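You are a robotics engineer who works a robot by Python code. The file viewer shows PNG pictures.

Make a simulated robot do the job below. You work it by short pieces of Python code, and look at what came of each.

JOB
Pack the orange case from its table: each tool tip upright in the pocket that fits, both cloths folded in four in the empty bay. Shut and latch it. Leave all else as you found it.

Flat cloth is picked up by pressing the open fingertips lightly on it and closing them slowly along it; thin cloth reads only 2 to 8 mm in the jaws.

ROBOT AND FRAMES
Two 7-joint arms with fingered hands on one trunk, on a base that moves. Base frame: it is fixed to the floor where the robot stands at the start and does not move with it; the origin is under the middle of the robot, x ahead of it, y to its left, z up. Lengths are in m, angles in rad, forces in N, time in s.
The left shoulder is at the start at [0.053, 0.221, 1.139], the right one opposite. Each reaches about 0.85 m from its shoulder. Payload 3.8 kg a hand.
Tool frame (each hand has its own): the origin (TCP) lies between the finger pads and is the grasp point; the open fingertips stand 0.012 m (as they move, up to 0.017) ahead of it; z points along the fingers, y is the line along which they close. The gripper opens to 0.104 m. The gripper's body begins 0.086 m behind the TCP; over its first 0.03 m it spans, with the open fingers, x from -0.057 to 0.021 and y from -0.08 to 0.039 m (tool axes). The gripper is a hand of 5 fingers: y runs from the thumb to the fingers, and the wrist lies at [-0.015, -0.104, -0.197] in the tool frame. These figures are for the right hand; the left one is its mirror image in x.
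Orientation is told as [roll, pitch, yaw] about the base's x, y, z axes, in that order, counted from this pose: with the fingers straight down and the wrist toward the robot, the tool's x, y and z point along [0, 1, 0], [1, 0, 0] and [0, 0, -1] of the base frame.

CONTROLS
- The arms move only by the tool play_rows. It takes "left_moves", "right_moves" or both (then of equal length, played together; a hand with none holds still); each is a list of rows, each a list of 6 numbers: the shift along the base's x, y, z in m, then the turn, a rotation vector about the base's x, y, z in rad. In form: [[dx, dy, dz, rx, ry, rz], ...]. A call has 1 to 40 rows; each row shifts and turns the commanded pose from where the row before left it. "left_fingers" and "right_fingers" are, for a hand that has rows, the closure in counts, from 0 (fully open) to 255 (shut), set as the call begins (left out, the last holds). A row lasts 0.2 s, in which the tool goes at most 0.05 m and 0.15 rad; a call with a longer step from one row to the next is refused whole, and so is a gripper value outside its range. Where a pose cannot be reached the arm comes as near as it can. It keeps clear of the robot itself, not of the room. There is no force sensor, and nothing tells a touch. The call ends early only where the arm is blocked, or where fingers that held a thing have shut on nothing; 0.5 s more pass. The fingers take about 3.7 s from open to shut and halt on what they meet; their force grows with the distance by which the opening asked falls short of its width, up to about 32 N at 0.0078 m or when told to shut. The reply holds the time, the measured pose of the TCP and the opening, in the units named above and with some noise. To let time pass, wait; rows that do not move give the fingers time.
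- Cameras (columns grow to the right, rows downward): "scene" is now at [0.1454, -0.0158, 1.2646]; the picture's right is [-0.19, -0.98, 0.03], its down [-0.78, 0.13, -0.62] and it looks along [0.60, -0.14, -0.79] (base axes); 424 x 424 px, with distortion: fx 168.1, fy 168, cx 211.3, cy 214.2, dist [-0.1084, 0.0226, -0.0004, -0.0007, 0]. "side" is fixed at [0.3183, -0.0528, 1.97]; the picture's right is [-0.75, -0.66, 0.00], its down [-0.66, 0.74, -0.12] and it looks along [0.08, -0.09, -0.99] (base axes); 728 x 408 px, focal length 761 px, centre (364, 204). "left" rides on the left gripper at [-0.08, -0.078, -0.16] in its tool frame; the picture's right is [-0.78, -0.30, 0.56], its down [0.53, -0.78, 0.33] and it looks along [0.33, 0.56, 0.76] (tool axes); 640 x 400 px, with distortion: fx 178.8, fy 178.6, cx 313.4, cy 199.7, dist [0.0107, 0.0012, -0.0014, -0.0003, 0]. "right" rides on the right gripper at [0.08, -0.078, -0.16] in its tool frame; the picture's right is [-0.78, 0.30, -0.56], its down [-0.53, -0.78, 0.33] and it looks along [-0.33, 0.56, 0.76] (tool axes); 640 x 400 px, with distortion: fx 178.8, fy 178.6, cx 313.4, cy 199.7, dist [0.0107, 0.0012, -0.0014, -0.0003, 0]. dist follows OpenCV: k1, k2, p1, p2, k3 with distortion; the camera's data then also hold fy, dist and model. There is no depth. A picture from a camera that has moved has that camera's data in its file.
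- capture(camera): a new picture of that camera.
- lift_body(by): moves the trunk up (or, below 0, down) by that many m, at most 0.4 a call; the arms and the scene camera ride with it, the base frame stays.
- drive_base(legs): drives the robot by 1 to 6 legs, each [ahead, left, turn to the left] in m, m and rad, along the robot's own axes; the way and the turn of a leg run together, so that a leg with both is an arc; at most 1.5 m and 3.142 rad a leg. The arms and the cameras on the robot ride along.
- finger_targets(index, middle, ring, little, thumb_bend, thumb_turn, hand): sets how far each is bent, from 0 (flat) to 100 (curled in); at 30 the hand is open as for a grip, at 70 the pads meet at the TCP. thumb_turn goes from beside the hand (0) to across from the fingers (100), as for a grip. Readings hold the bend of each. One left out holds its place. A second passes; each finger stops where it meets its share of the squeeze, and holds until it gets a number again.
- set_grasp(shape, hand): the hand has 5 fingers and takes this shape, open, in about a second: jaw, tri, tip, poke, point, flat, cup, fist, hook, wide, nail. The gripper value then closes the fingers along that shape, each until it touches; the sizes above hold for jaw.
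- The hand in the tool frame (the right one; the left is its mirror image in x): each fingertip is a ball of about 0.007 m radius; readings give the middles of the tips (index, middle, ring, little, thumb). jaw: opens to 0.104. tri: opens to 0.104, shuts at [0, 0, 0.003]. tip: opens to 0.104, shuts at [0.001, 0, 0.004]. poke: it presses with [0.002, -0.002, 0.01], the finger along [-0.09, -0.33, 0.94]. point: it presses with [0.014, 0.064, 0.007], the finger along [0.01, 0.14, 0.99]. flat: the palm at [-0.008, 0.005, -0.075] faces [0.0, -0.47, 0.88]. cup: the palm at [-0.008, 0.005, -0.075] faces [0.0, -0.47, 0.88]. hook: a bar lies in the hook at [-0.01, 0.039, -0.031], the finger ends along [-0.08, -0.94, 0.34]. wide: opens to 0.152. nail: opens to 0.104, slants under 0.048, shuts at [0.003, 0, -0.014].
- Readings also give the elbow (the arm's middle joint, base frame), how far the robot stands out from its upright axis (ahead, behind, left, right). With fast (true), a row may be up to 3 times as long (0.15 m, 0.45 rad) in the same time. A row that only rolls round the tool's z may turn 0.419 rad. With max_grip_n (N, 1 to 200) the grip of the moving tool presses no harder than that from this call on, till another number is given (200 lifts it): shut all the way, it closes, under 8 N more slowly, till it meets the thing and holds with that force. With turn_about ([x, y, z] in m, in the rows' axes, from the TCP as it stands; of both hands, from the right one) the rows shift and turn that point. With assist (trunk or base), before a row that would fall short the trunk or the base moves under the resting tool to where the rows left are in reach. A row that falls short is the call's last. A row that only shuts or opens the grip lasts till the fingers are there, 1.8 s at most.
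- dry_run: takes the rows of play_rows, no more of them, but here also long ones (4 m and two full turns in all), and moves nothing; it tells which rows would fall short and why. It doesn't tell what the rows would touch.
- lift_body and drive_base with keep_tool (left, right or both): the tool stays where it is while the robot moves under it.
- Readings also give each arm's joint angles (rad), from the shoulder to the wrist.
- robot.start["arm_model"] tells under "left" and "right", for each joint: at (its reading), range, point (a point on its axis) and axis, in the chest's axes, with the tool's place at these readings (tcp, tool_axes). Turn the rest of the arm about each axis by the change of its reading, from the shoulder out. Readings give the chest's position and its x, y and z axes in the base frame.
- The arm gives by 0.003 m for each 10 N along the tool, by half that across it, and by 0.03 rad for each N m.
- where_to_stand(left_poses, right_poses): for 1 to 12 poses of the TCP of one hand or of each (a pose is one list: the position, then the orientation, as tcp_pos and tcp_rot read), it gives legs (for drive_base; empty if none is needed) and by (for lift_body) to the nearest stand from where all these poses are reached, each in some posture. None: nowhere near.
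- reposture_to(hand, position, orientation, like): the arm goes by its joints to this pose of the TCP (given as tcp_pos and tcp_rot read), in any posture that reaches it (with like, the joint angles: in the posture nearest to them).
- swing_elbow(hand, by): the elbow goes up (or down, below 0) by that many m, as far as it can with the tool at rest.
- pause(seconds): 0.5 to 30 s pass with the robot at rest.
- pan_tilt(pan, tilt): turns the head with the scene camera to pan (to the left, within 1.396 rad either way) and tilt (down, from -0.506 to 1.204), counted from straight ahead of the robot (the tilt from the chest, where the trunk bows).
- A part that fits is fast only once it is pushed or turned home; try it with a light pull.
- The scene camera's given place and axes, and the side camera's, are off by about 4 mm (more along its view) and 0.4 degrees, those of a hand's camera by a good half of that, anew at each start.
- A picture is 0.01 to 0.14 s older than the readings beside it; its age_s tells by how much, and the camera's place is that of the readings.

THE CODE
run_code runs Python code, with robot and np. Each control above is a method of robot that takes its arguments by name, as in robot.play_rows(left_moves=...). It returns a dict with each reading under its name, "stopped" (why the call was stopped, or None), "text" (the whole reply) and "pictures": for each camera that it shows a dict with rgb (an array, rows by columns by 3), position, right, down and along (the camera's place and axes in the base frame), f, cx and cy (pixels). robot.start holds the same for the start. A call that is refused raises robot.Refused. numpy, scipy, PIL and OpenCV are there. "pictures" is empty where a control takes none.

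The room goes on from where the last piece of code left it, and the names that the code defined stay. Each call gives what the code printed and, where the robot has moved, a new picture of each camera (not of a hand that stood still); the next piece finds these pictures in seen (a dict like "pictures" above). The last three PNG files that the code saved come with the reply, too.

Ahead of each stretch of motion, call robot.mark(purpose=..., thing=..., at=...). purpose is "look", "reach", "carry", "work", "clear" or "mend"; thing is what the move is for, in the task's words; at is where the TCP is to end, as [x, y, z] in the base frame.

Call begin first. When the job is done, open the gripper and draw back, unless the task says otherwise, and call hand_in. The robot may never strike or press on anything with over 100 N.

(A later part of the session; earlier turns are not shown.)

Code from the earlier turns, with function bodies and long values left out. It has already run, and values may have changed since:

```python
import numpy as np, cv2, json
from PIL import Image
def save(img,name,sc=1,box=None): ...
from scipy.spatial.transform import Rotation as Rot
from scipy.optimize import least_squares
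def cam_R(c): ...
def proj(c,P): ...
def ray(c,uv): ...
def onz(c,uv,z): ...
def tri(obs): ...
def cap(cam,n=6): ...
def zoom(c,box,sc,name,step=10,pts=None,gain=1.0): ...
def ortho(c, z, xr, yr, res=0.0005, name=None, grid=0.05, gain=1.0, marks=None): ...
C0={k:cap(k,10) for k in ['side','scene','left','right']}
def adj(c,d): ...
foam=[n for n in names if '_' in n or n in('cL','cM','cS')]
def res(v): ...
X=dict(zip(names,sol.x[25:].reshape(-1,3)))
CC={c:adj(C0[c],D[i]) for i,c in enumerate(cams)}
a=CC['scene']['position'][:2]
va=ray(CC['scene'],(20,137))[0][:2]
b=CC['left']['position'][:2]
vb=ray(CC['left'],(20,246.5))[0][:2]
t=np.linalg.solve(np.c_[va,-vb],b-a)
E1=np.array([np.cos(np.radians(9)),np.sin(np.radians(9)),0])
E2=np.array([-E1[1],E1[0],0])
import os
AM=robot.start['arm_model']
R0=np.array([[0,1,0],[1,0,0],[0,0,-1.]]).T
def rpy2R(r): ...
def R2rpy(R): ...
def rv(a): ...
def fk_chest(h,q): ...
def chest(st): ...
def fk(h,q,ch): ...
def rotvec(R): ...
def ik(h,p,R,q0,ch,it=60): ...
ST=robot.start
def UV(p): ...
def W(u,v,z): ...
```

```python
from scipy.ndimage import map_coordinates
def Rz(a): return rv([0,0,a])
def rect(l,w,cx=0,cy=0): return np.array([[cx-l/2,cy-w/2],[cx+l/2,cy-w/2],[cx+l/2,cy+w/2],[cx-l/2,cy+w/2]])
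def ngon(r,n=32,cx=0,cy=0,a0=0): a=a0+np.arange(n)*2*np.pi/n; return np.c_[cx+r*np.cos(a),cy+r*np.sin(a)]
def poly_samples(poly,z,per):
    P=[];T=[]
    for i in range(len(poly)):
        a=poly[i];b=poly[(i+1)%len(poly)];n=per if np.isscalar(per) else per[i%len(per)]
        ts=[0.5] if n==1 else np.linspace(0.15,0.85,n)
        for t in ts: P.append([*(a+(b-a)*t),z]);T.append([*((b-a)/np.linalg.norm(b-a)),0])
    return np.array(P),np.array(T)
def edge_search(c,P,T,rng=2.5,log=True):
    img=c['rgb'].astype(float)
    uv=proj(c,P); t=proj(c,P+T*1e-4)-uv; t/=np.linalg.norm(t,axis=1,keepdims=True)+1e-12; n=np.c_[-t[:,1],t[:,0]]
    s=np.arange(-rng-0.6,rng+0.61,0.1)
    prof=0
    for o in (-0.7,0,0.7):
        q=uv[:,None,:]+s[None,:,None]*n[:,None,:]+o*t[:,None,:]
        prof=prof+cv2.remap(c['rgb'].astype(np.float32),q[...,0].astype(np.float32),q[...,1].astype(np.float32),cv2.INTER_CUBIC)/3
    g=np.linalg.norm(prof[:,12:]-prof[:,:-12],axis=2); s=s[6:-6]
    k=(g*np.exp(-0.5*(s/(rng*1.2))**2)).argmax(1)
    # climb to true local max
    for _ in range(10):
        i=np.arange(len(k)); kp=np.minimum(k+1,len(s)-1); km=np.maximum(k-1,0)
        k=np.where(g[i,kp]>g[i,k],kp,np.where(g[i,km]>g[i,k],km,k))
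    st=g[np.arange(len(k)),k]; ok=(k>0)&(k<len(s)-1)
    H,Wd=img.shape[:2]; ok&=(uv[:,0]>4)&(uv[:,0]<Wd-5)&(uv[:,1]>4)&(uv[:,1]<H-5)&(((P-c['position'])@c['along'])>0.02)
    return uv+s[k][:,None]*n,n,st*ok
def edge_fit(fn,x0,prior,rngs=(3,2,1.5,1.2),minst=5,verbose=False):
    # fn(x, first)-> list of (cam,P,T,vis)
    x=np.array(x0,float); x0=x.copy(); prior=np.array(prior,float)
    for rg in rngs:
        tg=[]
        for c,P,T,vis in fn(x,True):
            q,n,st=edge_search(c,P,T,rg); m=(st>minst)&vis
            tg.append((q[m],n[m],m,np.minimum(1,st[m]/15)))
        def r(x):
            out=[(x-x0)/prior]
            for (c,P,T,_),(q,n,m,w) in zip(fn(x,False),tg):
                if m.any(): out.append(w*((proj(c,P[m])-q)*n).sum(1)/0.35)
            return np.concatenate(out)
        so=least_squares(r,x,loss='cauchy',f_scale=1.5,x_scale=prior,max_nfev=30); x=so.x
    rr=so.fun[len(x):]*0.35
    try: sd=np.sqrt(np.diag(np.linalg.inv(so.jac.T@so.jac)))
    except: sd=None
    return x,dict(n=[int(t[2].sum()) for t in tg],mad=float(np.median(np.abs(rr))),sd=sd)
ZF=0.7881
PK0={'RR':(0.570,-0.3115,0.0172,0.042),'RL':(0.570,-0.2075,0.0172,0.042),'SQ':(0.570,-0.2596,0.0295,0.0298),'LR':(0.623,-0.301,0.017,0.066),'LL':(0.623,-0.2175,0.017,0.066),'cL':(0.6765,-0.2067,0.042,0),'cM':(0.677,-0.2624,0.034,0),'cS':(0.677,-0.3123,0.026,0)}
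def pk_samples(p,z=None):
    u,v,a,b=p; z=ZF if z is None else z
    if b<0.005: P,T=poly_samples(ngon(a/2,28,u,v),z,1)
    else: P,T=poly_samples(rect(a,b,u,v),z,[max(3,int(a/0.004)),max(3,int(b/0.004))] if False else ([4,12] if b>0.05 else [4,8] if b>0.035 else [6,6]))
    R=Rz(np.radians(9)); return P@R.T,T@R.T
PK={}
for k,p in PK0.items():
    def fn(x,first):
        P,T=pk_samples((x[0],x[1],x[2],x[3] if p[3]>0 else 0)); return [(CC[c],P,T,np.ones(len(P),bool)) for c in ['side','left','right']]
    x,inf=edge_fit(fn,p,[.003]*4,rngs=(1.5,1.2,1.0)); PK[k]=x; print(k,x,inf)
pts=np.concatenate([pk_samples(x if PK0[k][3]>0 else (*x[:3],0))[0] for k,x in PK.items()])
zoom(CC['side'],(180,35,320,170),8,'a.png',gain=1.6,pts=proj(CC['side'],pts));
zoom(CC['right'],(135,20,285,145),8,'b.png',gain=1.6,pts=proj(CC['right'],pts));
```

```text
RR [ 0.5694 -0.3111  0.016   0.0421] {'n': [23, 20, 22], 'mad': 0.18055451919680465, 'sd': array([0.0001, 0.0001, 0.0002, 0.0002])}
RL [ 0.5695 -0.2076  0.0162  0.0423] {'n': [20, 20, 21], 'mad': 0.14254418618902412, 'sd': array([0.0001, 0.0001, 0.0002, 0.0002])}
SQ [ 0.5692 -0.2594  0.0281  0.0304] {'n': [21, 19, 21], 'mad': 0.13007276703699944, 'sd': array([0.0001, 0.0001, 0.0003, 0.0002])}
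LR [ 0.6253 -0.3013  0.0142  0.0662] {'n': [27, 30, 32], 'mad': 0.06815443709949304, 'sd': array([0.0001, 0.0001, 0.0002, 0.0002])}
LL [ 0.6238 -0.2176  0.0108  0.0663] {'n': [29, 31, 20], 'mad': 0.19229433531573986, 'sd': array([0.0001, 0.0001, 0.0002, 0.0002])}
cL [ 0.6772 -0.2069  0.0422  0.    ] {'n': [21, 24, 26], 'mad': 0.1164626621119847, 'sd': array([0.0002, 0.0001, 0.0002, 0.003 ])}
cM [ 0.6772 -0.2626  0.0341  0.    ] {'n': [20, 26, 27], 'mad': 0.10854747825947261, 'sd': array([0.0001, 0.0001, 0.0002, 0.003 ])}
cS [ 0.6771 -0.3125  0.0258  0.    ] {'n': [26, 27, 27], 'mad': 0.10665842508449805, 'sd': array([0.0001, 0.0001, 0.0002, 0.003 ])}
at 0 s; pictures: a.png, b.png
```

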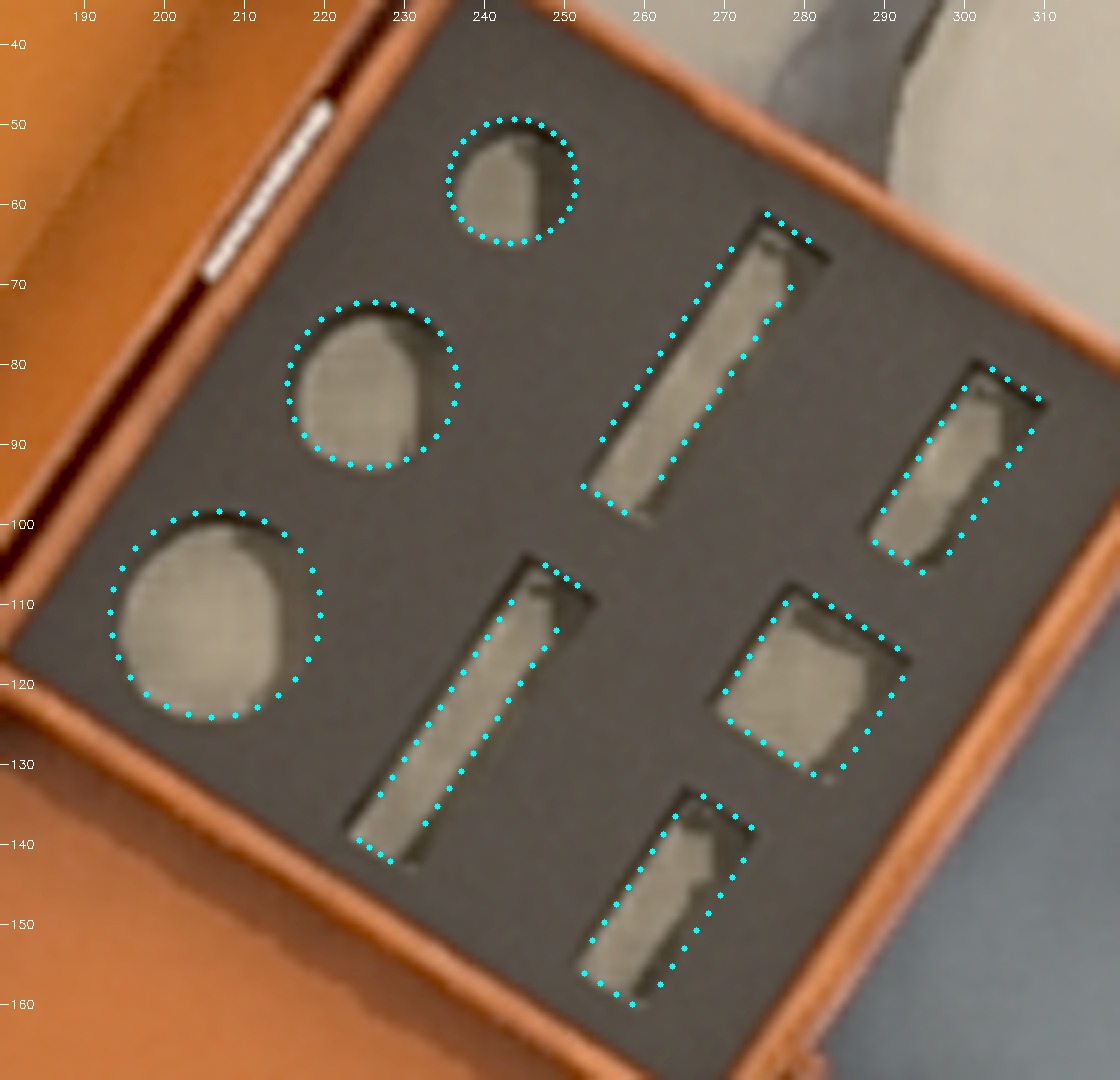

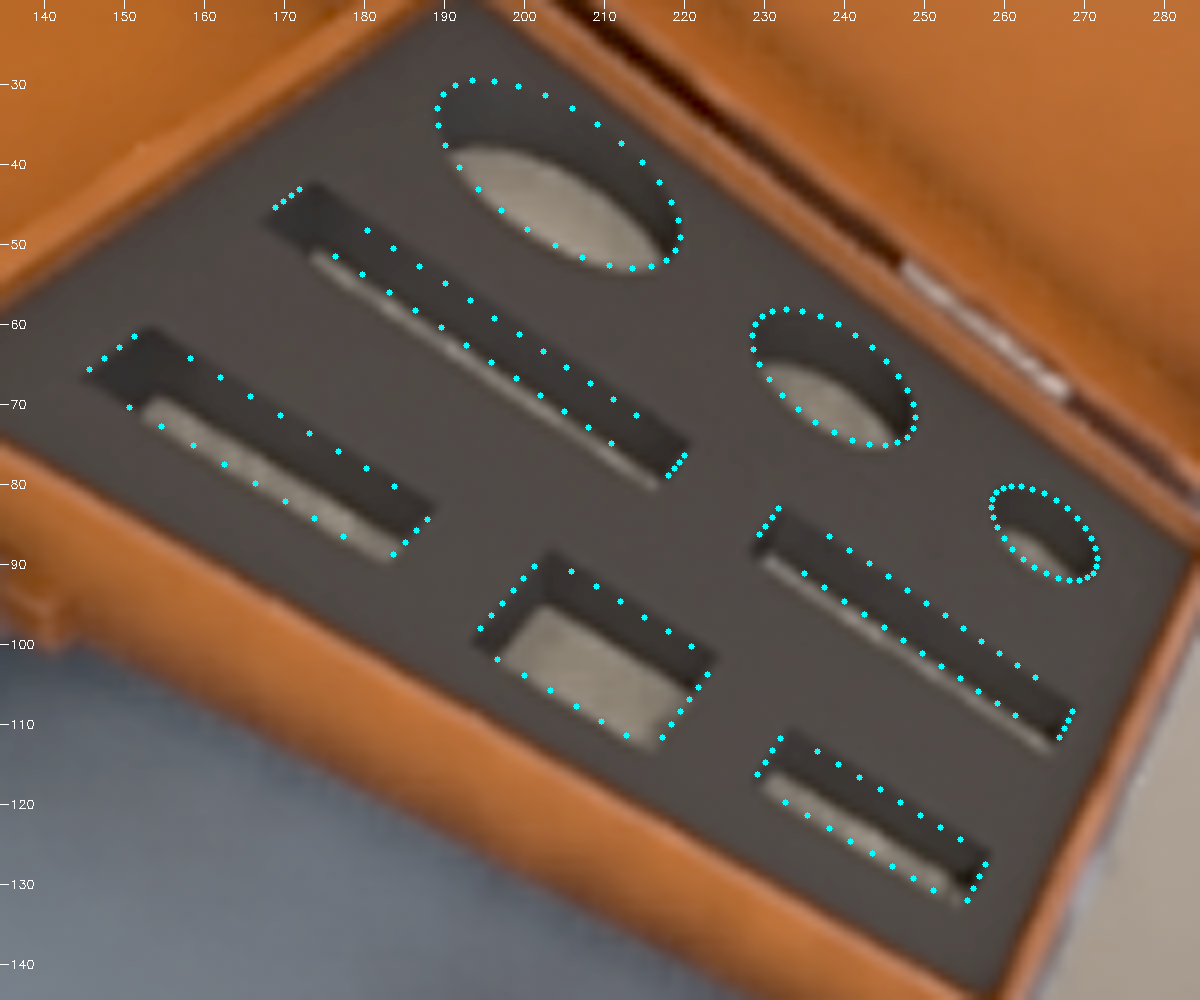

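```python
def edge_search(c,P,T,rng=2.5,first=False,thr=5):
    uv=proj(c,P); t=proj(c,P+T*1e-4)-uv; t/=np.linalg.norm(t,axis=1,keepdims=True)+1e-12; n=np.c_[-t[:,1],t[:,0]]
    # n is made to point outward for CCW polygons seen from above
    s=np.arange(-rng-0.6,rng+0.61,0.1); prof=0; im=c['rgb'].astype(np.float32)
    for o in (-0.7,0,0.7):
        q=uv[:,None,:]+s[None,:,None]*n[:,None,:]+o*t[:,None,:]
        prof=prof+cv2.remap(im,q[...,0].astype(np.float32),q[...,1].astype(np.float32),cv2.INTER_CUBIC)/3
    g=np.linalg.norm(prof[:,12:]-prof[:,:-12],axis=2); s=s[6:-6]
    from scipy.ndimage import gaussian_filter1d
    g=gaussian_filter1d(g,1.5,axis=1)
    pk=np.zeros_like(g,bool); pk[:,1:-1]=(g[:,1:-1]>=g[:,:-2])&(g[:,1:-1]>g[:,2:])&(g[:,1:-1]>thr)
    if first: sc=np.where(pk,s[None,:]+100,0)
    else: sc=np.where(pk,g*np.exp(-0.5*(s/(rng*0.8))**2),0)
    k=sc.argmax(1); ok=pk.any(1); st=g[np.arange(len(k)),k]
    H,Wd=im.shape[:2]; ok&=(uv[:,0]>4)&(uv[:,0]<Wd-5)&(uv[:,1]>4)&(uv[:,1]<H-5)&(((P-c['position'])@c['along'])>0.02)
    return uv+s[k][:,None]*n,n,st*ok
def edge_fit(fn,x0,prior,rngs=(3,2,1.5,1.2),minst=5,first=False):
    x=np.array(x0,float); x0=x.copy(); prior=np.array(prior,float)
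    for rg in rngs:
        tg=[]
        for c,P,T,vis in fn(x,True):
            q,n,st=edge_search(c,P,T,rg,first,minst); m=(st>minst)&vis
            tg.append((q[m],n[m],m,np.minimum(1,st[m]/12)))
        def r(x):
            out=[(x-x0)/prior]
            for (c,P,T,_),(q,n,m,w) in zip(fn(x,False),tg):
                if m.any(): out.append(w*((proj(c,P[m])-q)*n).sum(1)/0.35)
            return np.concatenate(out)
        k=len(x)
        def loss(z):
            rho=np.empty((3,len(z))); a=2.25; rho[0]=a*np.log1p(z/a); rho[1]=1/(1+z/a); rho[2]=-1/a/(1+z/a)**2
            rho[0,:k]=z[:k];rho[1,:k]=1;rho[2,:k]=0; return rho
        so=least_squares(r,x,loss=loss,x_scale=prior,max_nfev=30); x=so.x
    rr=so.fun[len(x):]*0.35
    sd=np.sqrt(np.diag(np.linalg.pinv(so.jac.T@so.jac)))
    return x,dict(n=[int(t[2].sum()) for t in tg],mad=round(float(np.median(np.abs(rr))),2) if len(rr) else None,sd=sd)
for k,p in PK0.items():
    def fn(x,first):
        P,T=pk_samples((x[0],x[1],x[2],x[3] if p[3]>0 else 0)); return [(CC[c],P,T,np.ones(len(P),bool)) for c in ['side','left','right']]
    x,inf=edge_fit(fn,p,[.003]*4,rngs=(1.5,1.2,1.0),first=True,minst=4); PK[k]=x; print(k,x,inf)
# pocket depth
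print('floor corner',tri([(CC['right'],np.array((202.2,94.8))),(CC['side'],np.array((269.2,122.8)))]))
for z in (0.772,0.774,0.776): print(z,proj(CC['right'],W(0.585,-0.2445,z)),proj(CC['left'],W(0.585,-0.2745,z)))
ims=[]
for c,z,ctr in [('side',0.785,(0.510,-0.212)),('side',0.78,(0.422,-0.125)),('side',0.78,(0.392,0.107)),('side',0.767,(0.499,-0.045)),('side',0.767,(0.396,-0.018)),('side',0.78,(0.617,0.3725))]:
    ims.append(ortho(CC[c],z,(ctr[0]-.04,ctr[0]+.04),(ctr[1]-.045,ctr[1]+.045),0.0002,grid=0.01,gain=1.3)[:399,:449])
Image.fromarray(np.vstack([np.hstack(ims[:3]),np.hstack(ims[3:])])).save('a.png')
```

```text
RR [ 0.5706 -0.3112  0.0185  0.0422] {'n': [23, 19, 23], 'mad': 0.17, 'sd': array([0.0001, 0.0001, 0.0002, 0.0002])}
RL [ 0.5707 -0.2076  0.0187  0.0423] {'n': [21, 21, 24], 'mad': 0.19, 'sd': array([0.0001, 0.0001, 0.0002, 0.0002])}
SQ [ 0.5706 -0.2594  0.0306  0.0304] {'n': [21, 21, 23], 'mad': 0.1, 'sd': array([0.0001, 0.0001, 0.0003, 0.0002])}
LR [ 0.6231 -0.3013  0.0185  0.0663] {'n': [28, 28, 31], 'mad': 0.1, 'sd': array([0.0001, 0.0001, 0.0002, 0.0002])}
LL [ 0.6232 -0.2176  0.019   0.0663] {'n': [25, 23, 32], 'mad': 0.1, 'sd': array([0.0001, 0.0001, 0.0003, 0.0002])}
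cL [ 0.6772 -0.2069  0.0422  0.    ] {'n': [23, 26, 28], 'mad': 0.12, 'sd': array([0.0002, 0.0001, 0.0002, 0.003 ])}
cM [ 0.6773 -0.2626  0.0341  0.    ] {'n': [24, 27, 27], 'mad': 0.1, 'sd': array([0.0001, 0.0001, 0.0002, 0.003 ])}
cS [ 0.6772 -0.3124  0.0259  0.    ] {'n': [27, 27, 28], 'mad': 0.1, 'sd': array([0.0001, 0.0001, 0.0002, 0.003 ])}
floor corner (array([ 0.616 , -0.151 ,  0.7767]), [array([1.2, 0.1]), array([0., 1.])])
0.772 [[202.4719  96.6947]] [[533.9572 152.0035]]
0.774 [[202.5853  95.6889]] [[534.4814 151.271 ]]
0.776 [[202.6998  94.6718]] [[535.0119 150.5298]]
at 0 s; pictures: a.png
```

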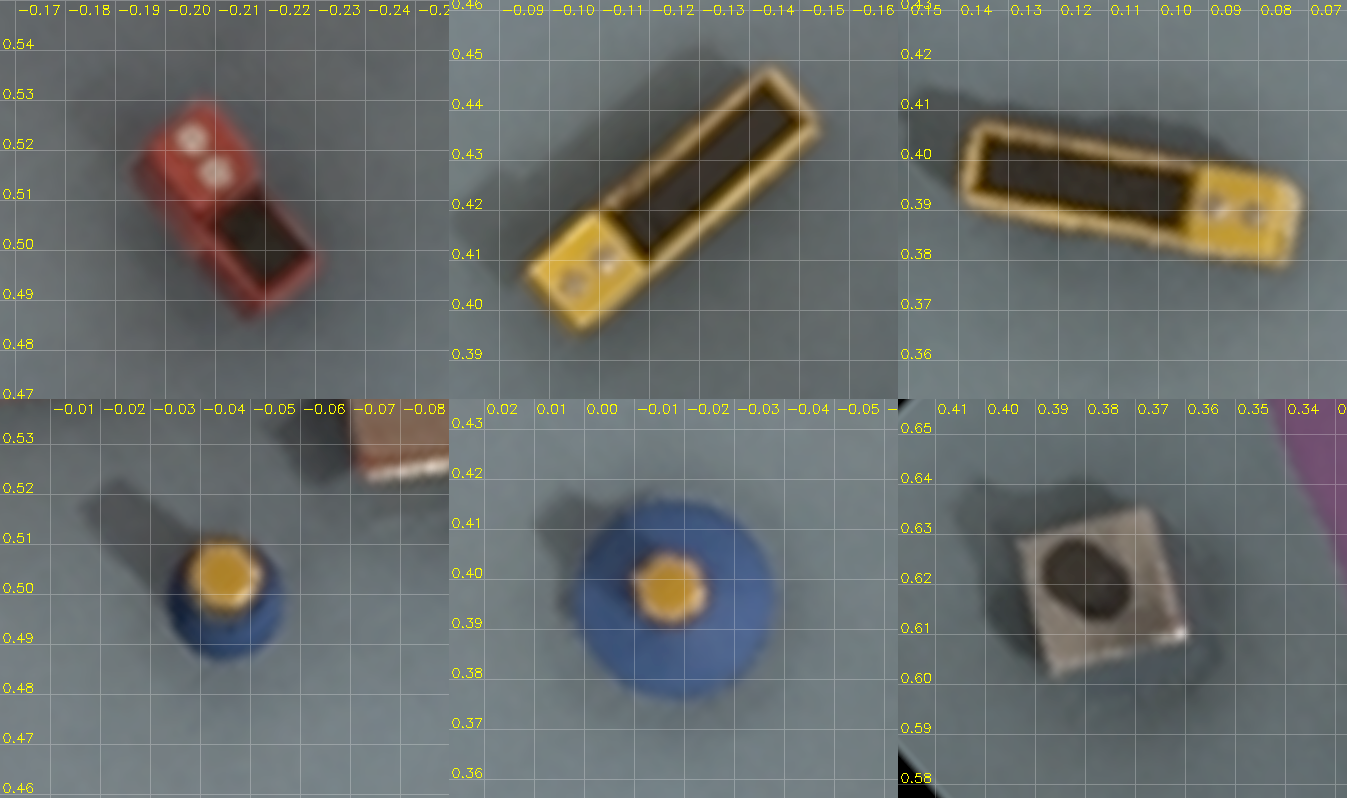

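```python
PKS={'RR':(0.5705,-0.3112,0.018,0.042),'RL':(0.5705,-0.2076,0.018,0.042),'SQ':(0.5705,-0.2594,0.030,0.030),'LR':(0.6232,-0.3013,0.018,0.066),'LL':(0.6232,-0.2176,0.018,0.066),'cL':(0.6772,-0.2069,0.042,0),'cM':(0.6772,-0.2626,0.034,0),'cS':(0.6772,-0.3124,0.026,0)}
def prisms_samples(prs):
    P=[];T=[];K=[]
    for j,(poly,z0,z1) in enumerate(prs):
        n=len(poly)
        per=1 if n>8 else (2 if n==6 else [8,4])
        for z,kk in ((z0,0),(z1,1)):
            p,t=poly_samples(poly,z,per); P.append(p);T.append(t);K+= [(j,kk,-1)]*len(p)
        for i in range(n):
            for t in ((0.25,0.5,0.75) if n<=8 else (0.5,)):
                P.append([[*poly[i],z0+(z1-z0)*t]]);T.append([[0,0,1.]]);K.append((j,2,i))
    return np.concatenate(P),np.concatenate(T),np.array(K)
def ray_prism(o,d,poly,z0,z1,shrink=0.0):
    # entry/exit t of rays o+t d with convex prism
    e=np.roll(poly,-1,0)-poly; N=np.c_[e[:,1],-e[:,0],np.zeros(len(e))]; N/=np.linalg.norm(N,axis=1,keepdims=True)
    b=(N[:,:2]*poly).sum(1)-shrink; N=np.r_[N,[[0,0,1],[0,0,-1]]]; b=np.r_[b,z1-shrink,-z0-shrink]
    den=d@N.T; num=b[None,:]-(np.atleast_2d(o)@N.T); 
    with np.errstate(divide='ignore',invalid='ignore'): t=num/den
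    tin=np.where(den<0,t,-np.inf).max(1); tout=np.where(den>0,t,np.inf).min(1)
    return tin,tout
def visible(prs,P,K,o):
    d=P-o; vis=np.ones(len(P),bool); sil=np.ones(len(P),bool)
    for poly,z0,z1 in prs:
        tin,tout=ray_prism(o,d,poly,z0,z1,0.0002); hit=tin<tout
        vis&=~(hit&(tin<1)); sil&=~hit
    for i,(j,kk,ii) in enumerate(K):
        if kk==2:
            poly=prs[j][0]; n=len(poly); a=poly[ii]-poly[ii-1]; b=poly[(ii+1)%n]-poly[ii]; w=o[:2]-poly[ii]
            if (a[0]*w[1]-a[1]*w[0])*(b[0]*w[1]-b[1]*w[0])>0: vis[i]=False
    return vis,sil
def bar(L,Wd,h1,h2,Lb): return [(rect(L,Wd),0,h1),(rect(Lb,Wd,L/2-Lb/2,0),h1,h2)]
def disc(Dm,h1,h2,a0=0,rs=0.007): return [(ngon(Dm/2,28),0,h1),(ngon(rs,6,a0=a0),h1,h2)]
def sq(a,h1,h2,rs): return [(rect(a,a),0,h1),(ngon(rs,16),h1,h2)]
def obj_edges(prs,R,p,camlist,first,silonly=True,occ=None):
    P,T,K=prisms_samples(prs); out=[]
    for c in camlist:
        vis=None
        if first:
            vis,sil=visible(prs,P,K,R.T@(c['position']-p))
            if silonly: vis&=sil
            if occ is not None: vis&=~occ(c,P@R.T+p)
        out.append((c,P@R.T+p,T@R.T,vis))
    return out
def show_obj(prs,R,p,camlist,name,half=None,px=450,extra=None,gain=1.3):
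    ims=[]
    for c,P,T,vis in obj_edges(prs,R,p,camlist,True,False):
        uv=proj(c,P[vis]); ctr=(uv.min(0)+uv.max(0))/2; h=half or int(max(uv.max(0)-uv.min(0))/2*1.3+4)
        x0,y0=int(ctr[0]-h),int(ctr[1]-h); sc=px/(2*h)
        M=np.array([[sc,0,(-x0+.5)*sc-.5],[0,sc,(-y0+.5)*sc-.5]])
        im=cv2.warpAffine(c['rgb'],M,(px,px),flags=cv2.INTER_CUBIC); im=np.ascontiguousarray((255*(im/255.)**(1/gain)).astype(np.uint8))
        for q in uv@M[:,:2].T+M[:,2]: cv2.circle(im,(int(round(q[0])),int(round(q[1]))),2,(0,255,255),-1)
        if extra is not None:
            for q in proj(c,extra)@M[:,:2].T+M[:,2]: cv2.circle(im,(int(round(q[0])),int(round(q[1]))),2,(255,0,255),-1)
        ims.append(im)
    im=np.hstack(ims)
    if name: Image.fromarray(im).save(name)
    return im
ZT=0.761
OB={};rows=[]
def fitbar(nm,x0,L,cl):
    def fn(x,first): return obj_edges(bar(L,0.016,x[3],x[4],x[5]),Rz(x[2]),np.array([x[0],x[1],x[6]]),[CC[c] for c in cl],first)
    x,inf=edge_fit(fn,x0,[.003,.003,.1,.004,.004,.003,.001],rngs=(2.5,1.5,1.2),minst=10); print(nm,x,np.degrees(x[2]),inf); OB[nm]=x
    return show_obj(bar(L,0.016,x[3],x[4],x[5]),Rz(x[2]),np.array([x[0],x[1],x[6]]),[CC[c] for c in cl],None,px=400)
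rows.append(fitbar('R1',[0.509,-0.212,np.radians(37),0.026,0.034,0.018,ZT],0.040,['side','right','scene']))
rows.append(fitbar('Y1',[0.422,-0.124,np.radians(130),0.022,0.034,0.018,ZT],0.064,['side','right','scene']))
rows.append(fitbar('Y2',[0.393,0.106,np.radians(-101),0.022,0.034,0.018,ZT],0.064,['side','left','scene']))
Image.fromarray(np.vstack(rows)).save('a.png')
rows=[]
def fitdisc(nm,x0,Dm,cl):
    def fn(x,first): return obj_edges(disc(Dm,x[3],x[4],0,x[5]),Rz(x[2]),np.array([x[0],x[1],x[6]]),[CC[c] for c in cl],first,False)
    x,inf=edge_fit(fn,x0,[.003,.003,.5,.003,.002,.001,.001],rngs=(2.5,1.5,1.2),minst=10); print(nm,x,np.degrees(x[2]),inf); OB[nm]=x
    return show_obj(disc(Dm,x[3],x[4],0,x[5]),Rz(x[2]),np.array([x[0],x[1],x[6]]),[CC[c] for c in cl],None,px=400)
rows.append(fitdisc('S',[0.499,-0.045,np.radians(30),0.006,0.04,0.007,ZT],0.024,['side','left','right']))
rows.append(fitdisc('L',[0.396,-0.018,np.radians(0),0.006,0.04,0.007,ZT],0.040,['side','left','scene']))
rows.append(fitdisc('M',[0.485,0.262,np.radians(0),0.006,0.04,0.007,ZT],0.032,['left','left','scene']))
Image.fromarray(np.vstack(rows)).save('b.png')
```

```text
R1 [ 0.5077 -0.213   0.6311  0.022   0.0299  0.0179  0.7632] 36.157669695727286 {'n': [39, 38, 36], 'mad': 0.19, 'sd': array([0.0002, 0.0001, 0.0074, 0.001 , 0.0007, 0.0004, 0.0005])}
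Y1 [ 0.4211 -0.1238  2.2789  0.0222  0.0345  0.0173  0.7621] 130.57331154014062 {'n': [35, 18, 39], 'mad': 0.18, 'sd': array([0.0001, 0.0001, 0.0049, 0.0005, 0.0014, 0.0013, 0.0004])}
Y2 [ 0.3932  0.1056 -1.7674  0.0225  0.0324  0.0184  0.7647] -101.26392676779608 {'n': [39, 13, 39], 'mad': 0.13, 'sd': array([0.0001, 0.0002, 0.0047, 0.001 , 0.001 , 0.0011, 0.0004])}
S [ 0.499  -0.0451  0.5173  0.0021  0.0387  0.0067  0.7629] 29.638375390066184 {'n': [70, 59, 27], 'mad': 0.18, 'sd': array([0.0001, 0.0001, 0.0385, 0.0004, 0.0008, 0.0001, 0.0002])}
L [ 0.3959 -0.0183  0.1539  0.0061  0.0389  0.0067  0.7623] 8.817533626487975 {'n': [67, 49, 61], 'mad': 0.19, 'sd': array([0.0001, 0.0001, 0.0352, 0.0005, 0.0007, 0.0001, 0.0005])}
M [ 0.4852  0.262  -0.0556  0.001   0.0359  0.0064  0.7658] -3.1853853689800804 {'n': [55, 55, 61], 'mad': 0.19, 'sd': array([0.0001, 0.0003, 0.0632, 0.0004, 0.0004, 0.0001, 0.0005])}
at 0 s; pictures: a.png, b.png
```

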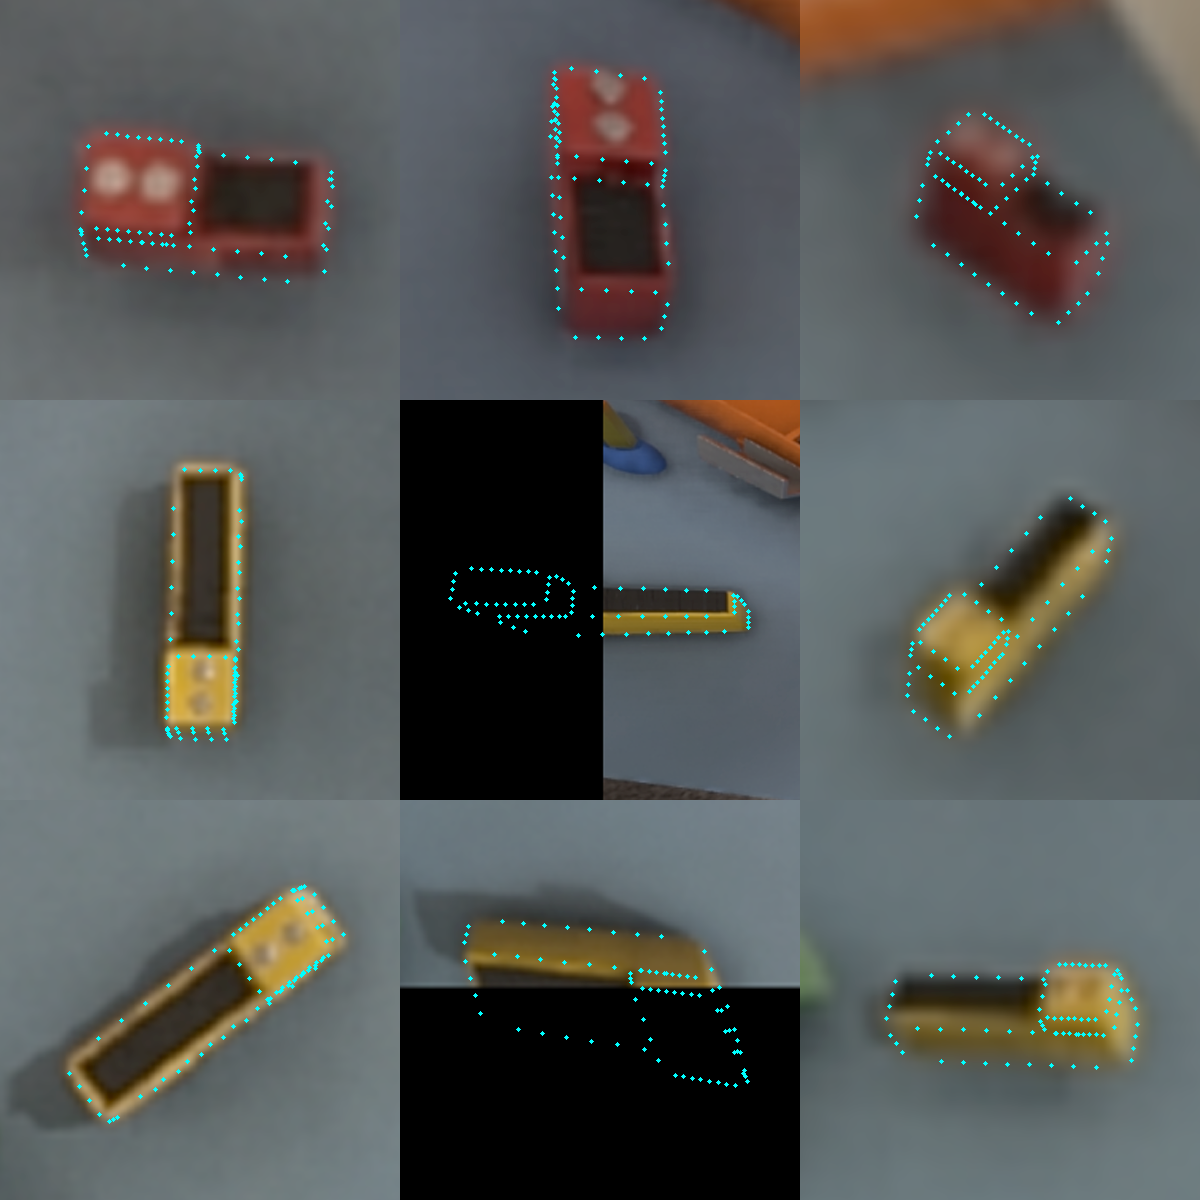

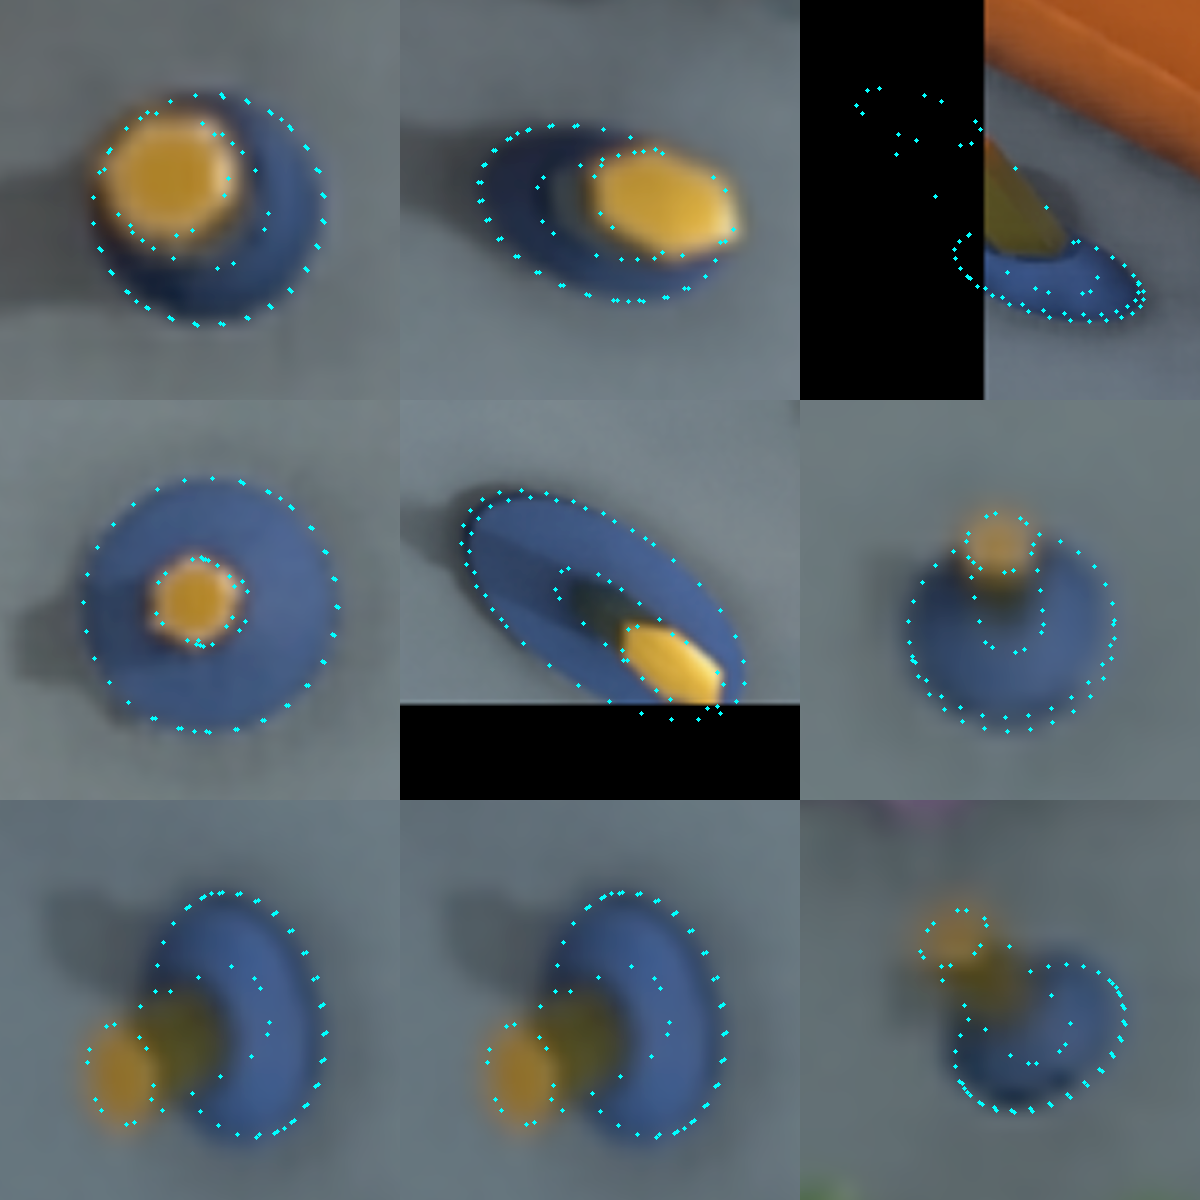

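```python
ZT=0.762
from scipy.spatial.transform import Slerp
CMD={h:(np.array(ST[h+'_tcp_pos']),rpy2R(ST[h+'_tcp_rot'])) for h in ['left','right']}
def Rd(yaw=0,pitch=0,roll=0):
    # hand yaw (deg); pitch>0: fingers lean forward; roll>0: fingers lean to the hand's left
    return Rz(np.radians(yaw))@rv([0,-np.radians(pitch),0])@rv([np.radians(roll),0,0])@R0
def pose(h,st=None):
    st=st or ST; return np.array(st[h+'_tcp_pos']),rpy2R(st[h+'_tcp_rot'])
def cnt(gap): return int(np.clip(round(255*(1-gap/0.104)),0,255))
def dense(start,wps,vmax,wmax,smooth):
    ps=[start[0]];Rs=[start[1]];ts=[0]
    for w in wps:
        p=np.array(w[0],float); R=w[1] if len(w)>1 and w[1] is not None else Rs[-1]; v=w[2] if len(w)>2 else vmax
        d=max(np.linalg.norm(p-ps[-1])/v,np.linalg.norm(rotvec(R@Rs[-1].T))/wmax,1e-3)
        ps.append(p);Rs.append(R);ts.append(ts[-1]+d)
    return np.array(ps),Rs,np.array(ts)
def sample(ps,Rs,ts,n,smooth):
    # box-filter the piecewise linear path in time: rounds corners, eases both ends
    T=ts[-1]; out=[]; sl=Slerp(ts,Rot.from_matrix(np.array(Rs)))
    tot=T+smooth
    for k in range(1,n+1):
        t=k/n*tot; tt=np.clip(t-np.linspace(0,smooth,9),0,T)
        p=np.array([np.interp(tt,ts,ps[:,i]).mean() for i in range(3)]); out.append((p,sl(tt).mean().as_matrix()))
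    return out
def plan(vmax=0.04,wmax=0.12,smooth=1.5,n=None,sync=False,**hw):
    D={h:dense(CMD[h],w,vmax,wmax,smooth) for h,w in hw.items()}
    if sync:
        dt=np.max([np.diff(d[2]) for d in D.values()],0); ts=np.r_[0,np.cumsum(dt)]
        D={h:(d[0],d[1],ts) for h,d in D.items()}
    N=max(int(np.ceil(max(d[2][-1] for d in D.values())+smooth-1e-6)),n or 1)
    return {h:sample(*d,N,smooth) for h,d in D.items()}
def torows(h,seq):
    rows=[];p,R=CMD[h]
    for q,Q in seq: rows.append([float(x) for x in np.r_[q-p,rotvec(Q@R.T)]]);p,R=q,Q
    return rows
def brief(hs=('left','right')):
    for h in hs:
        p,R=pose(h); e=np.array(ST[h+'_elbow'])
        print(h,'tcp',p,'uv',UV(p),'rpy',np.degrees(ST[h+'_tcp_rot']).round(1),'err mm',((p-CMD[h][0])*1000).round(1),'gap',ST[h+'_finger_gap'],'elb',e,'v=%.3f'%UV(e)[1],'q',ST[h+'_joint angles'])
    print('t',ST['time_s'],'chest',ST['chest position'],'base',ST['robot x, y, heading'],'stopped:',ST['stopped'])
LOG=[]
def upd(r,resync=()):
    global ST
    ST=r; LOG.append({k:v for k,v in r.items() if k!='pictures'})
    for h in resync: CMD[h]=pose(h)
def go(lf=None,rf=None,grip=None,dry=False,quiet=False,assist=None,vmax=0.04,wmax=0.12,smooth=1.5,n=None,sync=False,fast=False,**hw):
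    seqs=plan(vmax,wmax,smooth,n,sync,**hw); N=len(next(iter(seqs.values())))
    if dry:
        for h,s in seqs.items():
            q=ST[h+'_joint angles']; worst=0; ev=[]
            for p,R in s:
                q,ep,er,pts=ik(h,p,R,q,chest(ST)); worst=max(worst,ep); ev.append(UV(pts[3])[1])
            print(h,'rows',N,'model err %.4f'%worst,'q',q.round(2),'elbow',pts[3],'max elbow v %.3f'%max(ev))
        r=robot.dry_run(**{h+'_moves':torows(h,s[:40]) for h,s in seqs.items()}); print([l for l in r['text'].split('\n') if 'fingertips' not in l]); return
    for a in range(0,N,40):
        kw={h+'_moves':torows(h,s[a:a+40]) for h,s in seqs.items()}
        if lf is not None: kw['left_fingers']=lf
        if rf is not None: kw['right_fingers']=rf
        if grip is not None: kw['max_grip_n']=grip
        if assist: kw['assist']=assist
        if fast: kw['fast']=True
        r=robot.play_rows(**kw)
        for h,s in seqs.items(): CMD[h]=s[a:a+40][-1]
        upd(r)
        bad=r['stopped'] or any(np.linalg.norm(pose(h)[0]-CMD[h][0])>0.012 for h in seqs)
        if bad:
            brief(list(seqs)); print(r['text'])
            for h in seqs: CMD[h]=pose(h)
            raise RuntimeError('move fell short or stopped')
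    if not quiet: brief(list(seqs))
    return r
def fingers(lf=None,rf=None,grip=None,n=1,quiet=False):
    kw={}
    if lf is not None: kw.update(left_moves=[[0]*6]*n,left_fingers=lf)
    if rf is not None: kw.update(right_moves=[[0]*6]*n,right_fingers=rf)
    if grip is not None: kw['max_grip_n']=grip
    r=robot.play_rows(**kw); upd(r)
    if not quiet:
        for h,f in (('left',lf),('right',rf)):
            if f is not None: print(h,'gap',r[h+'_finger_gap'],'bend',r[h+'_bend'],'tips',r[h+'_fingertips'],'err',((pose(h)[0]-CMD[h][0])*1000).round(1),'t',r['time_s'],r['stopped'])
    return r
def mark(purpose,thing,at): robot.mark(purpose=purpose,thing=thing,at=[float(a) for a in at])
def pkpos(k,z): return W(PKS[k][0],PKS[k][1],z)
go(dry=True,right=[([0.5077,-0.213,0.84],Rd(-54)),([0.5077,-0.213,0.785],),([0.5077,-0.213,0.84],),(pkpos('RR',0.83),Rd(9))])
go(dry=True,right=[([0.499,-0.045,0.84],Rd(9)),([0.499,-0.045,0.795],),([0.499,-0.045,0.86],),(pkpos('cS',0.83),Rd(9))])
go(dry=True,right=[([0.396,-0.018,0.84],Rd(9)),([0.396,-0.018,0.795],),([0.396,-0.018,0.86],),(pkpos('cL',0.81),Rd(9))])
go(dry=True,right=[([0.421,-0.124,0.84],Rd(40)),([0.421,-0.124,0.785],),([0.421,-0.124,0.86],),(pkpos('LR',0.80),Rd(9))])
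go(dry=True,right=[([0.393,0.106,0.84],Rd(-11)),([0.393,0.106,0.785],),([0.393,0.106,0.86],),(pkpos('LL',0.80),Rd(9))])
```

```text
right rows 22 model err 0.0000 q [-1.04  2.43  0.69  1.61  1.21 -0.48  1.05] elbow [ 0.2777 -0.398   1.2054] max elbow v -0.412
['every row is in reach']
right rows 19 model err 0.0450 q [-1.13  2.53  0.78  1.32  1.51 -0.43  0.73] elbow [ 0.3003 -0.3706  1.1907] max elbow v -0.409
['every row is in reach']
right rows 21 model err 0.1111 q [-0.99  2.51  0.72  1.65  1.11 -0.44  1.25] elbow [ 0.2864 -0.3783  1.2225] max elbow v -0.415
['every row is in reach']
right rows 18 model err 0.0294 q [-1.08  2.54  0.64  1.47  1.28 -0.37  1.05] elbow [ 0.2976 -0.371   1.2014] max elbow v -0.413
['every row is in reach']
right rows 26 model err 0.1678 q [-0.9   2.46  0.62  1.79  0.98 -0.44  1.39] elbow [ 0.2711 -0.3927  1.2348] max elbow v -0.425
['every row is in reach']
at 0 s; pictures: scene, side
```

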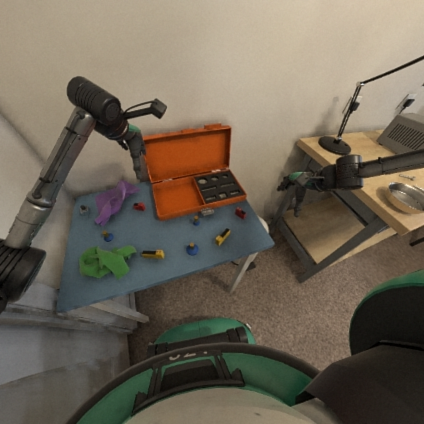

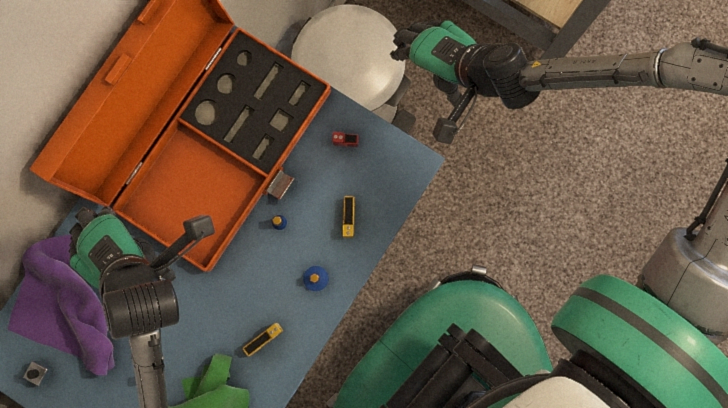

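```python
mark('reach','red tool tip',[0.5077,-0.213,0.787])
r=robot.set_grasp(shape='tri',hand='right'); upd(r); print(r['right_fingertips'],r['right_bend'])
r=go(right=[([0.5077,-0.213,0.86],Rd(-48)),([0.5077,-0.213,0.825],Rd(-53.8))],rf=cnt(0.04),grip=10)
print(r['text']); print(r['pictures'].keys())
```

```text
[[0.0082, 0.0577, 0.0038], [-0.0095, 0.0586, 0.004], [-0.0253, -0.0079, -0.05], [-0.0375, -0.0079, -0.056], [0.0002, -0.0595, 0.002]] [31.0, 30.0, 92.0, 92.0, 30.0, 97.0]
right tcp [ 0.5077 -0.2126  0.8248] uv [ 0.4682 -0.2894] rpy [ -0.2   0.  -53.9] err mm [ 0.   0.4 -0.2] gap 0.0398 elb [ 0.296  -0.3691  1.211 ] v=-0.411 q [-1.049, 2.543, 0.785, 1.909, 1.143, -1.342, 2.327]
t 3.4 chest [0.0136, -0.0001, 1.1448] base [-0.0005, 0.0019, 0.001] stopped: None
time_s: 3.4
left_tcp_pos: [0.5895, 0.1015, 0.9732]
left_tcp_rot: [0.009, 0.0, 0.005]
left_finger_gap: 0.1036
left_shape: jaw
left_bend: [30.0, 30.0, 30.0, 30.0, 30.0, 97.0]
left_fingertips: [[-0.0064, 0.0579, 0.0032], [0.0111, 0.0594, 0.0044], [0.0275, 0.0604, 0.0006], [0.0432, 0.0571, -0.0187], [0.0005, -0.0591, 0.0023]]
left_joint angles: [1.094, 0.387, -0.675, 1.74, 0.483, -1.73, 0.695]
left_elbow: [0.291, 0.314, 0.9953]
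right_tcp_pos: [0.5077, -0.2126, 0.8248]
right_tcp_rot: [-0.004, 0.0, -0.94]
right_finger_gap: 0.0398
right_shape: tri
right_bend: [55.0, 55.0, 95.0, 96.0, 53.0, 100.0]
right_fingertips: [[0.0087, 0.0268, 0.0029], [-0.009, 0.0271, 0.0031], [-0.0252, -0.0067, -0.0544], [-0.037, -0.0077, -0.0614], [-0.0002, -0.0275, 0.0026]]
right_joint angles: [-1.049, 2.543, 0.785, 1.909, 1.143, -1.342, 2.327]
right_elbow: [0.296, -0.3691, 1.211]
right joints allow a turn about the tool's z of: [0.175, -3.142]
trunk travel left (down, up): [-0.217, 0.239]
robot x, y, heading: [-0.0005, 0.0019, 0.001]
stands out: [0.66, 0.32, 0.39, 0.44]
chest position: [0.0136, -0.0001, 1.1448]
chest axes: [[0.9887, 0.0, -0.1498], [0.0, 1.0, 0.0], [0.1498, 0.0, 0.9887]]
head pan, tilt: [-0.188, 0.756]
dict_keys([])
at 3 s; pictures: scene, right, side
```

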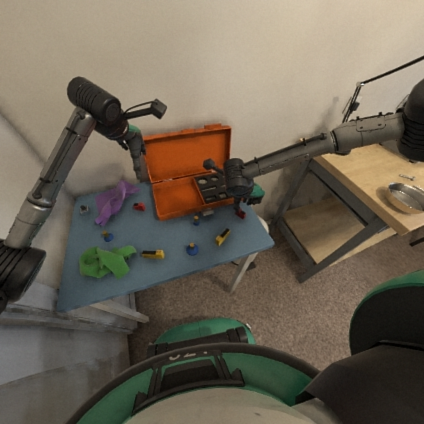

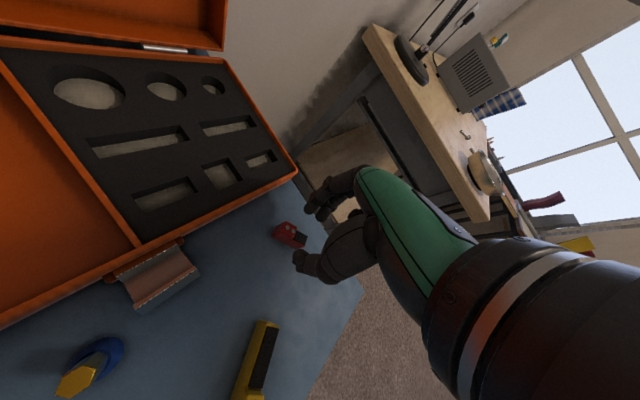

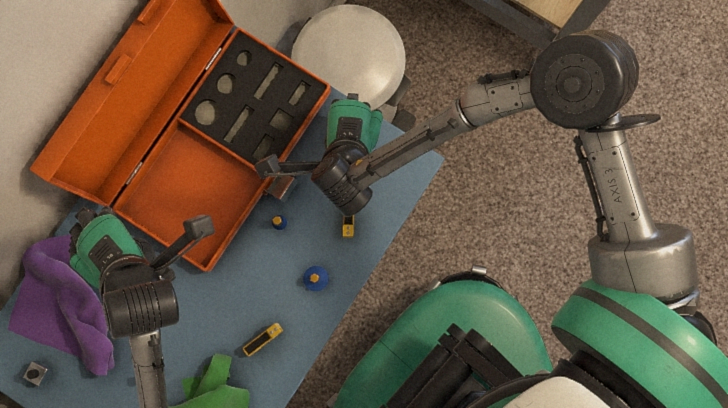

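```python
def rectW(u0,u1,v0,v1,z,per=8):
    P,T=poly_samples(np.array([[u0,v0],[u1,v0],[u1,v1],[u0,v1]]),z,per); R=Rz(np.radians(9)); return P@R.T,T@R.T
def pocket_pts(keys=None):
    L=[pk_samples(PKS[k]) for k in (keys or PKS)]; return np.concatenate([l[0] for l in L]),np.concatenate([l[1] for l in L])
def adjp(c,d,piv):
    c=dict(c); R=rv(d[3:6]); c['position']=piv+R@(c['position']-piv)+d[:3]
    for k in ['right','down','along']: c[k]=R@c[k]
    return c
def logimg(c,target=70):
    c=dict(c); im=c['rgb'].astype(np.float32); c['rgb']=255*(im/255)**(1/1.6); return c
def register(c,keys=None,d0=None,piv=None,occ=None,more=None,prior=(.004,)*3+(.008,)*3):
    P,T=pocket_pts(keys); piv=c['position'] if piv is None else piv
    vis=np.ones(len(P),bool) if occ is None else ~occ(P)
    cl=logimg(c)
    # coarse search over shifts on edge strength
    g=cv2.GaussianBlur(cl['rgb'].mean(2),(0,0),0.8); gx=cv2.Sobel(g,cv2.CV_32F,1,0)/8; gy=cv2.Sobel(g,cv2.CV_32F,0,1)/8
    def score(d):
        cc=adjp(c,d,piv); uv=proj(cc,P[vis]); t=proj(cc,P[vis]+T[vis]*1e-4)-uv; t/=np.linalg.norm(t,axis=1,keepdims=True)
        a=map_coordinates(gx,uv[:,::-1].T,order=1); b=map_coordinates(gy,uv[:,::-1].T,order=1)
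        return np.minimum(np.abs(-a*t[:,1]+b*t[:,0]),4).sum()
    best=np.zeros(6) if d0 is None else np.array(d0,float)
    for stp,n in ((0.0015,5),(0.0006,2)):
        cand=[best+np.r_[i*stp,j*stp,k*stp*1.5,0,0,0] for i in range(-n,n+1) for j in range(-n,n+1) for k in (-2,-1,0,1,2)]
        best=cand[int(np.argmax([score(d) for d in cand]))]
    def fn(x,first):
        out=[(adjp(cl,x+0,piv),P,T,vis)]
        if more is not None: out+=more(adjp(cl,x,piv),first)
        return out
    x,inf=edge_fit(fn,best,prior,rngs=(2,1.5,1.2),minst=3,first=True)
    return adjp(c,x,piv),x,inf
def ballpts(c,ctr,r=0.007,n=24):
    d=ctr-c['position']; d/=np.linalg.norm(d); a=np.cross(d,[0,0,1]); a/=np.linalg.norm(a); b=np.cross(d,a); t=np.arange(n)*2*np.pi/n
    return ctr+r*(np.outer(np.cos(t),a)+np.outer(np.sin(t),b))
def tipsW(h,st=None):
    p,R=pose(h,st); return np.array((st or ST)[h+'_fingertips'])@R.T+p
c=cap('right',10); p,R=pose('right')
print('cam in tool',(c['position']-p)@R,cam_R(c)@R)
cr,x,inf=register(c,piv=p); print(x,inf)
zoom(cr,(30,50,330,230),5,'a.png',gain=2,pts=proj(cr,pocket_pts()[0]))
o=OB['R1']; e=obj_edges(bar(.04,.016,.024,.032,.018),Rz(o[2]),np.array([o[0],o[1],ZT]),[cr],True,False)[0]
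pts=np.concatenate([proj(c,ballpts(c,t)) for t in tipsW('right')[[0,1,4]]]+[proj(cr,e[1][e[3]])])
zoom(c,(260,170,380,290),10,'b.png',gain=2.2,pts=pts);
```

```text
cam in tool [ 0.0802 -0.0785 -0.16  ] [[-0.7768  0.2955 -0.5561]
 [-0.5335 -0.7781  0.3318]
 [-0.3346  0.5544  0.762 ]]
[-0.003   0.0007 -0.0028 -0.0054  0.0065  0.003 ] {'n': [217], 'mad': 0.19, 'sd': array([0.0001, 0.0002, 0.0004, 0.0017, 0.0017, 0.0008])}
at 3 s; pictures: a.png, b.png
```

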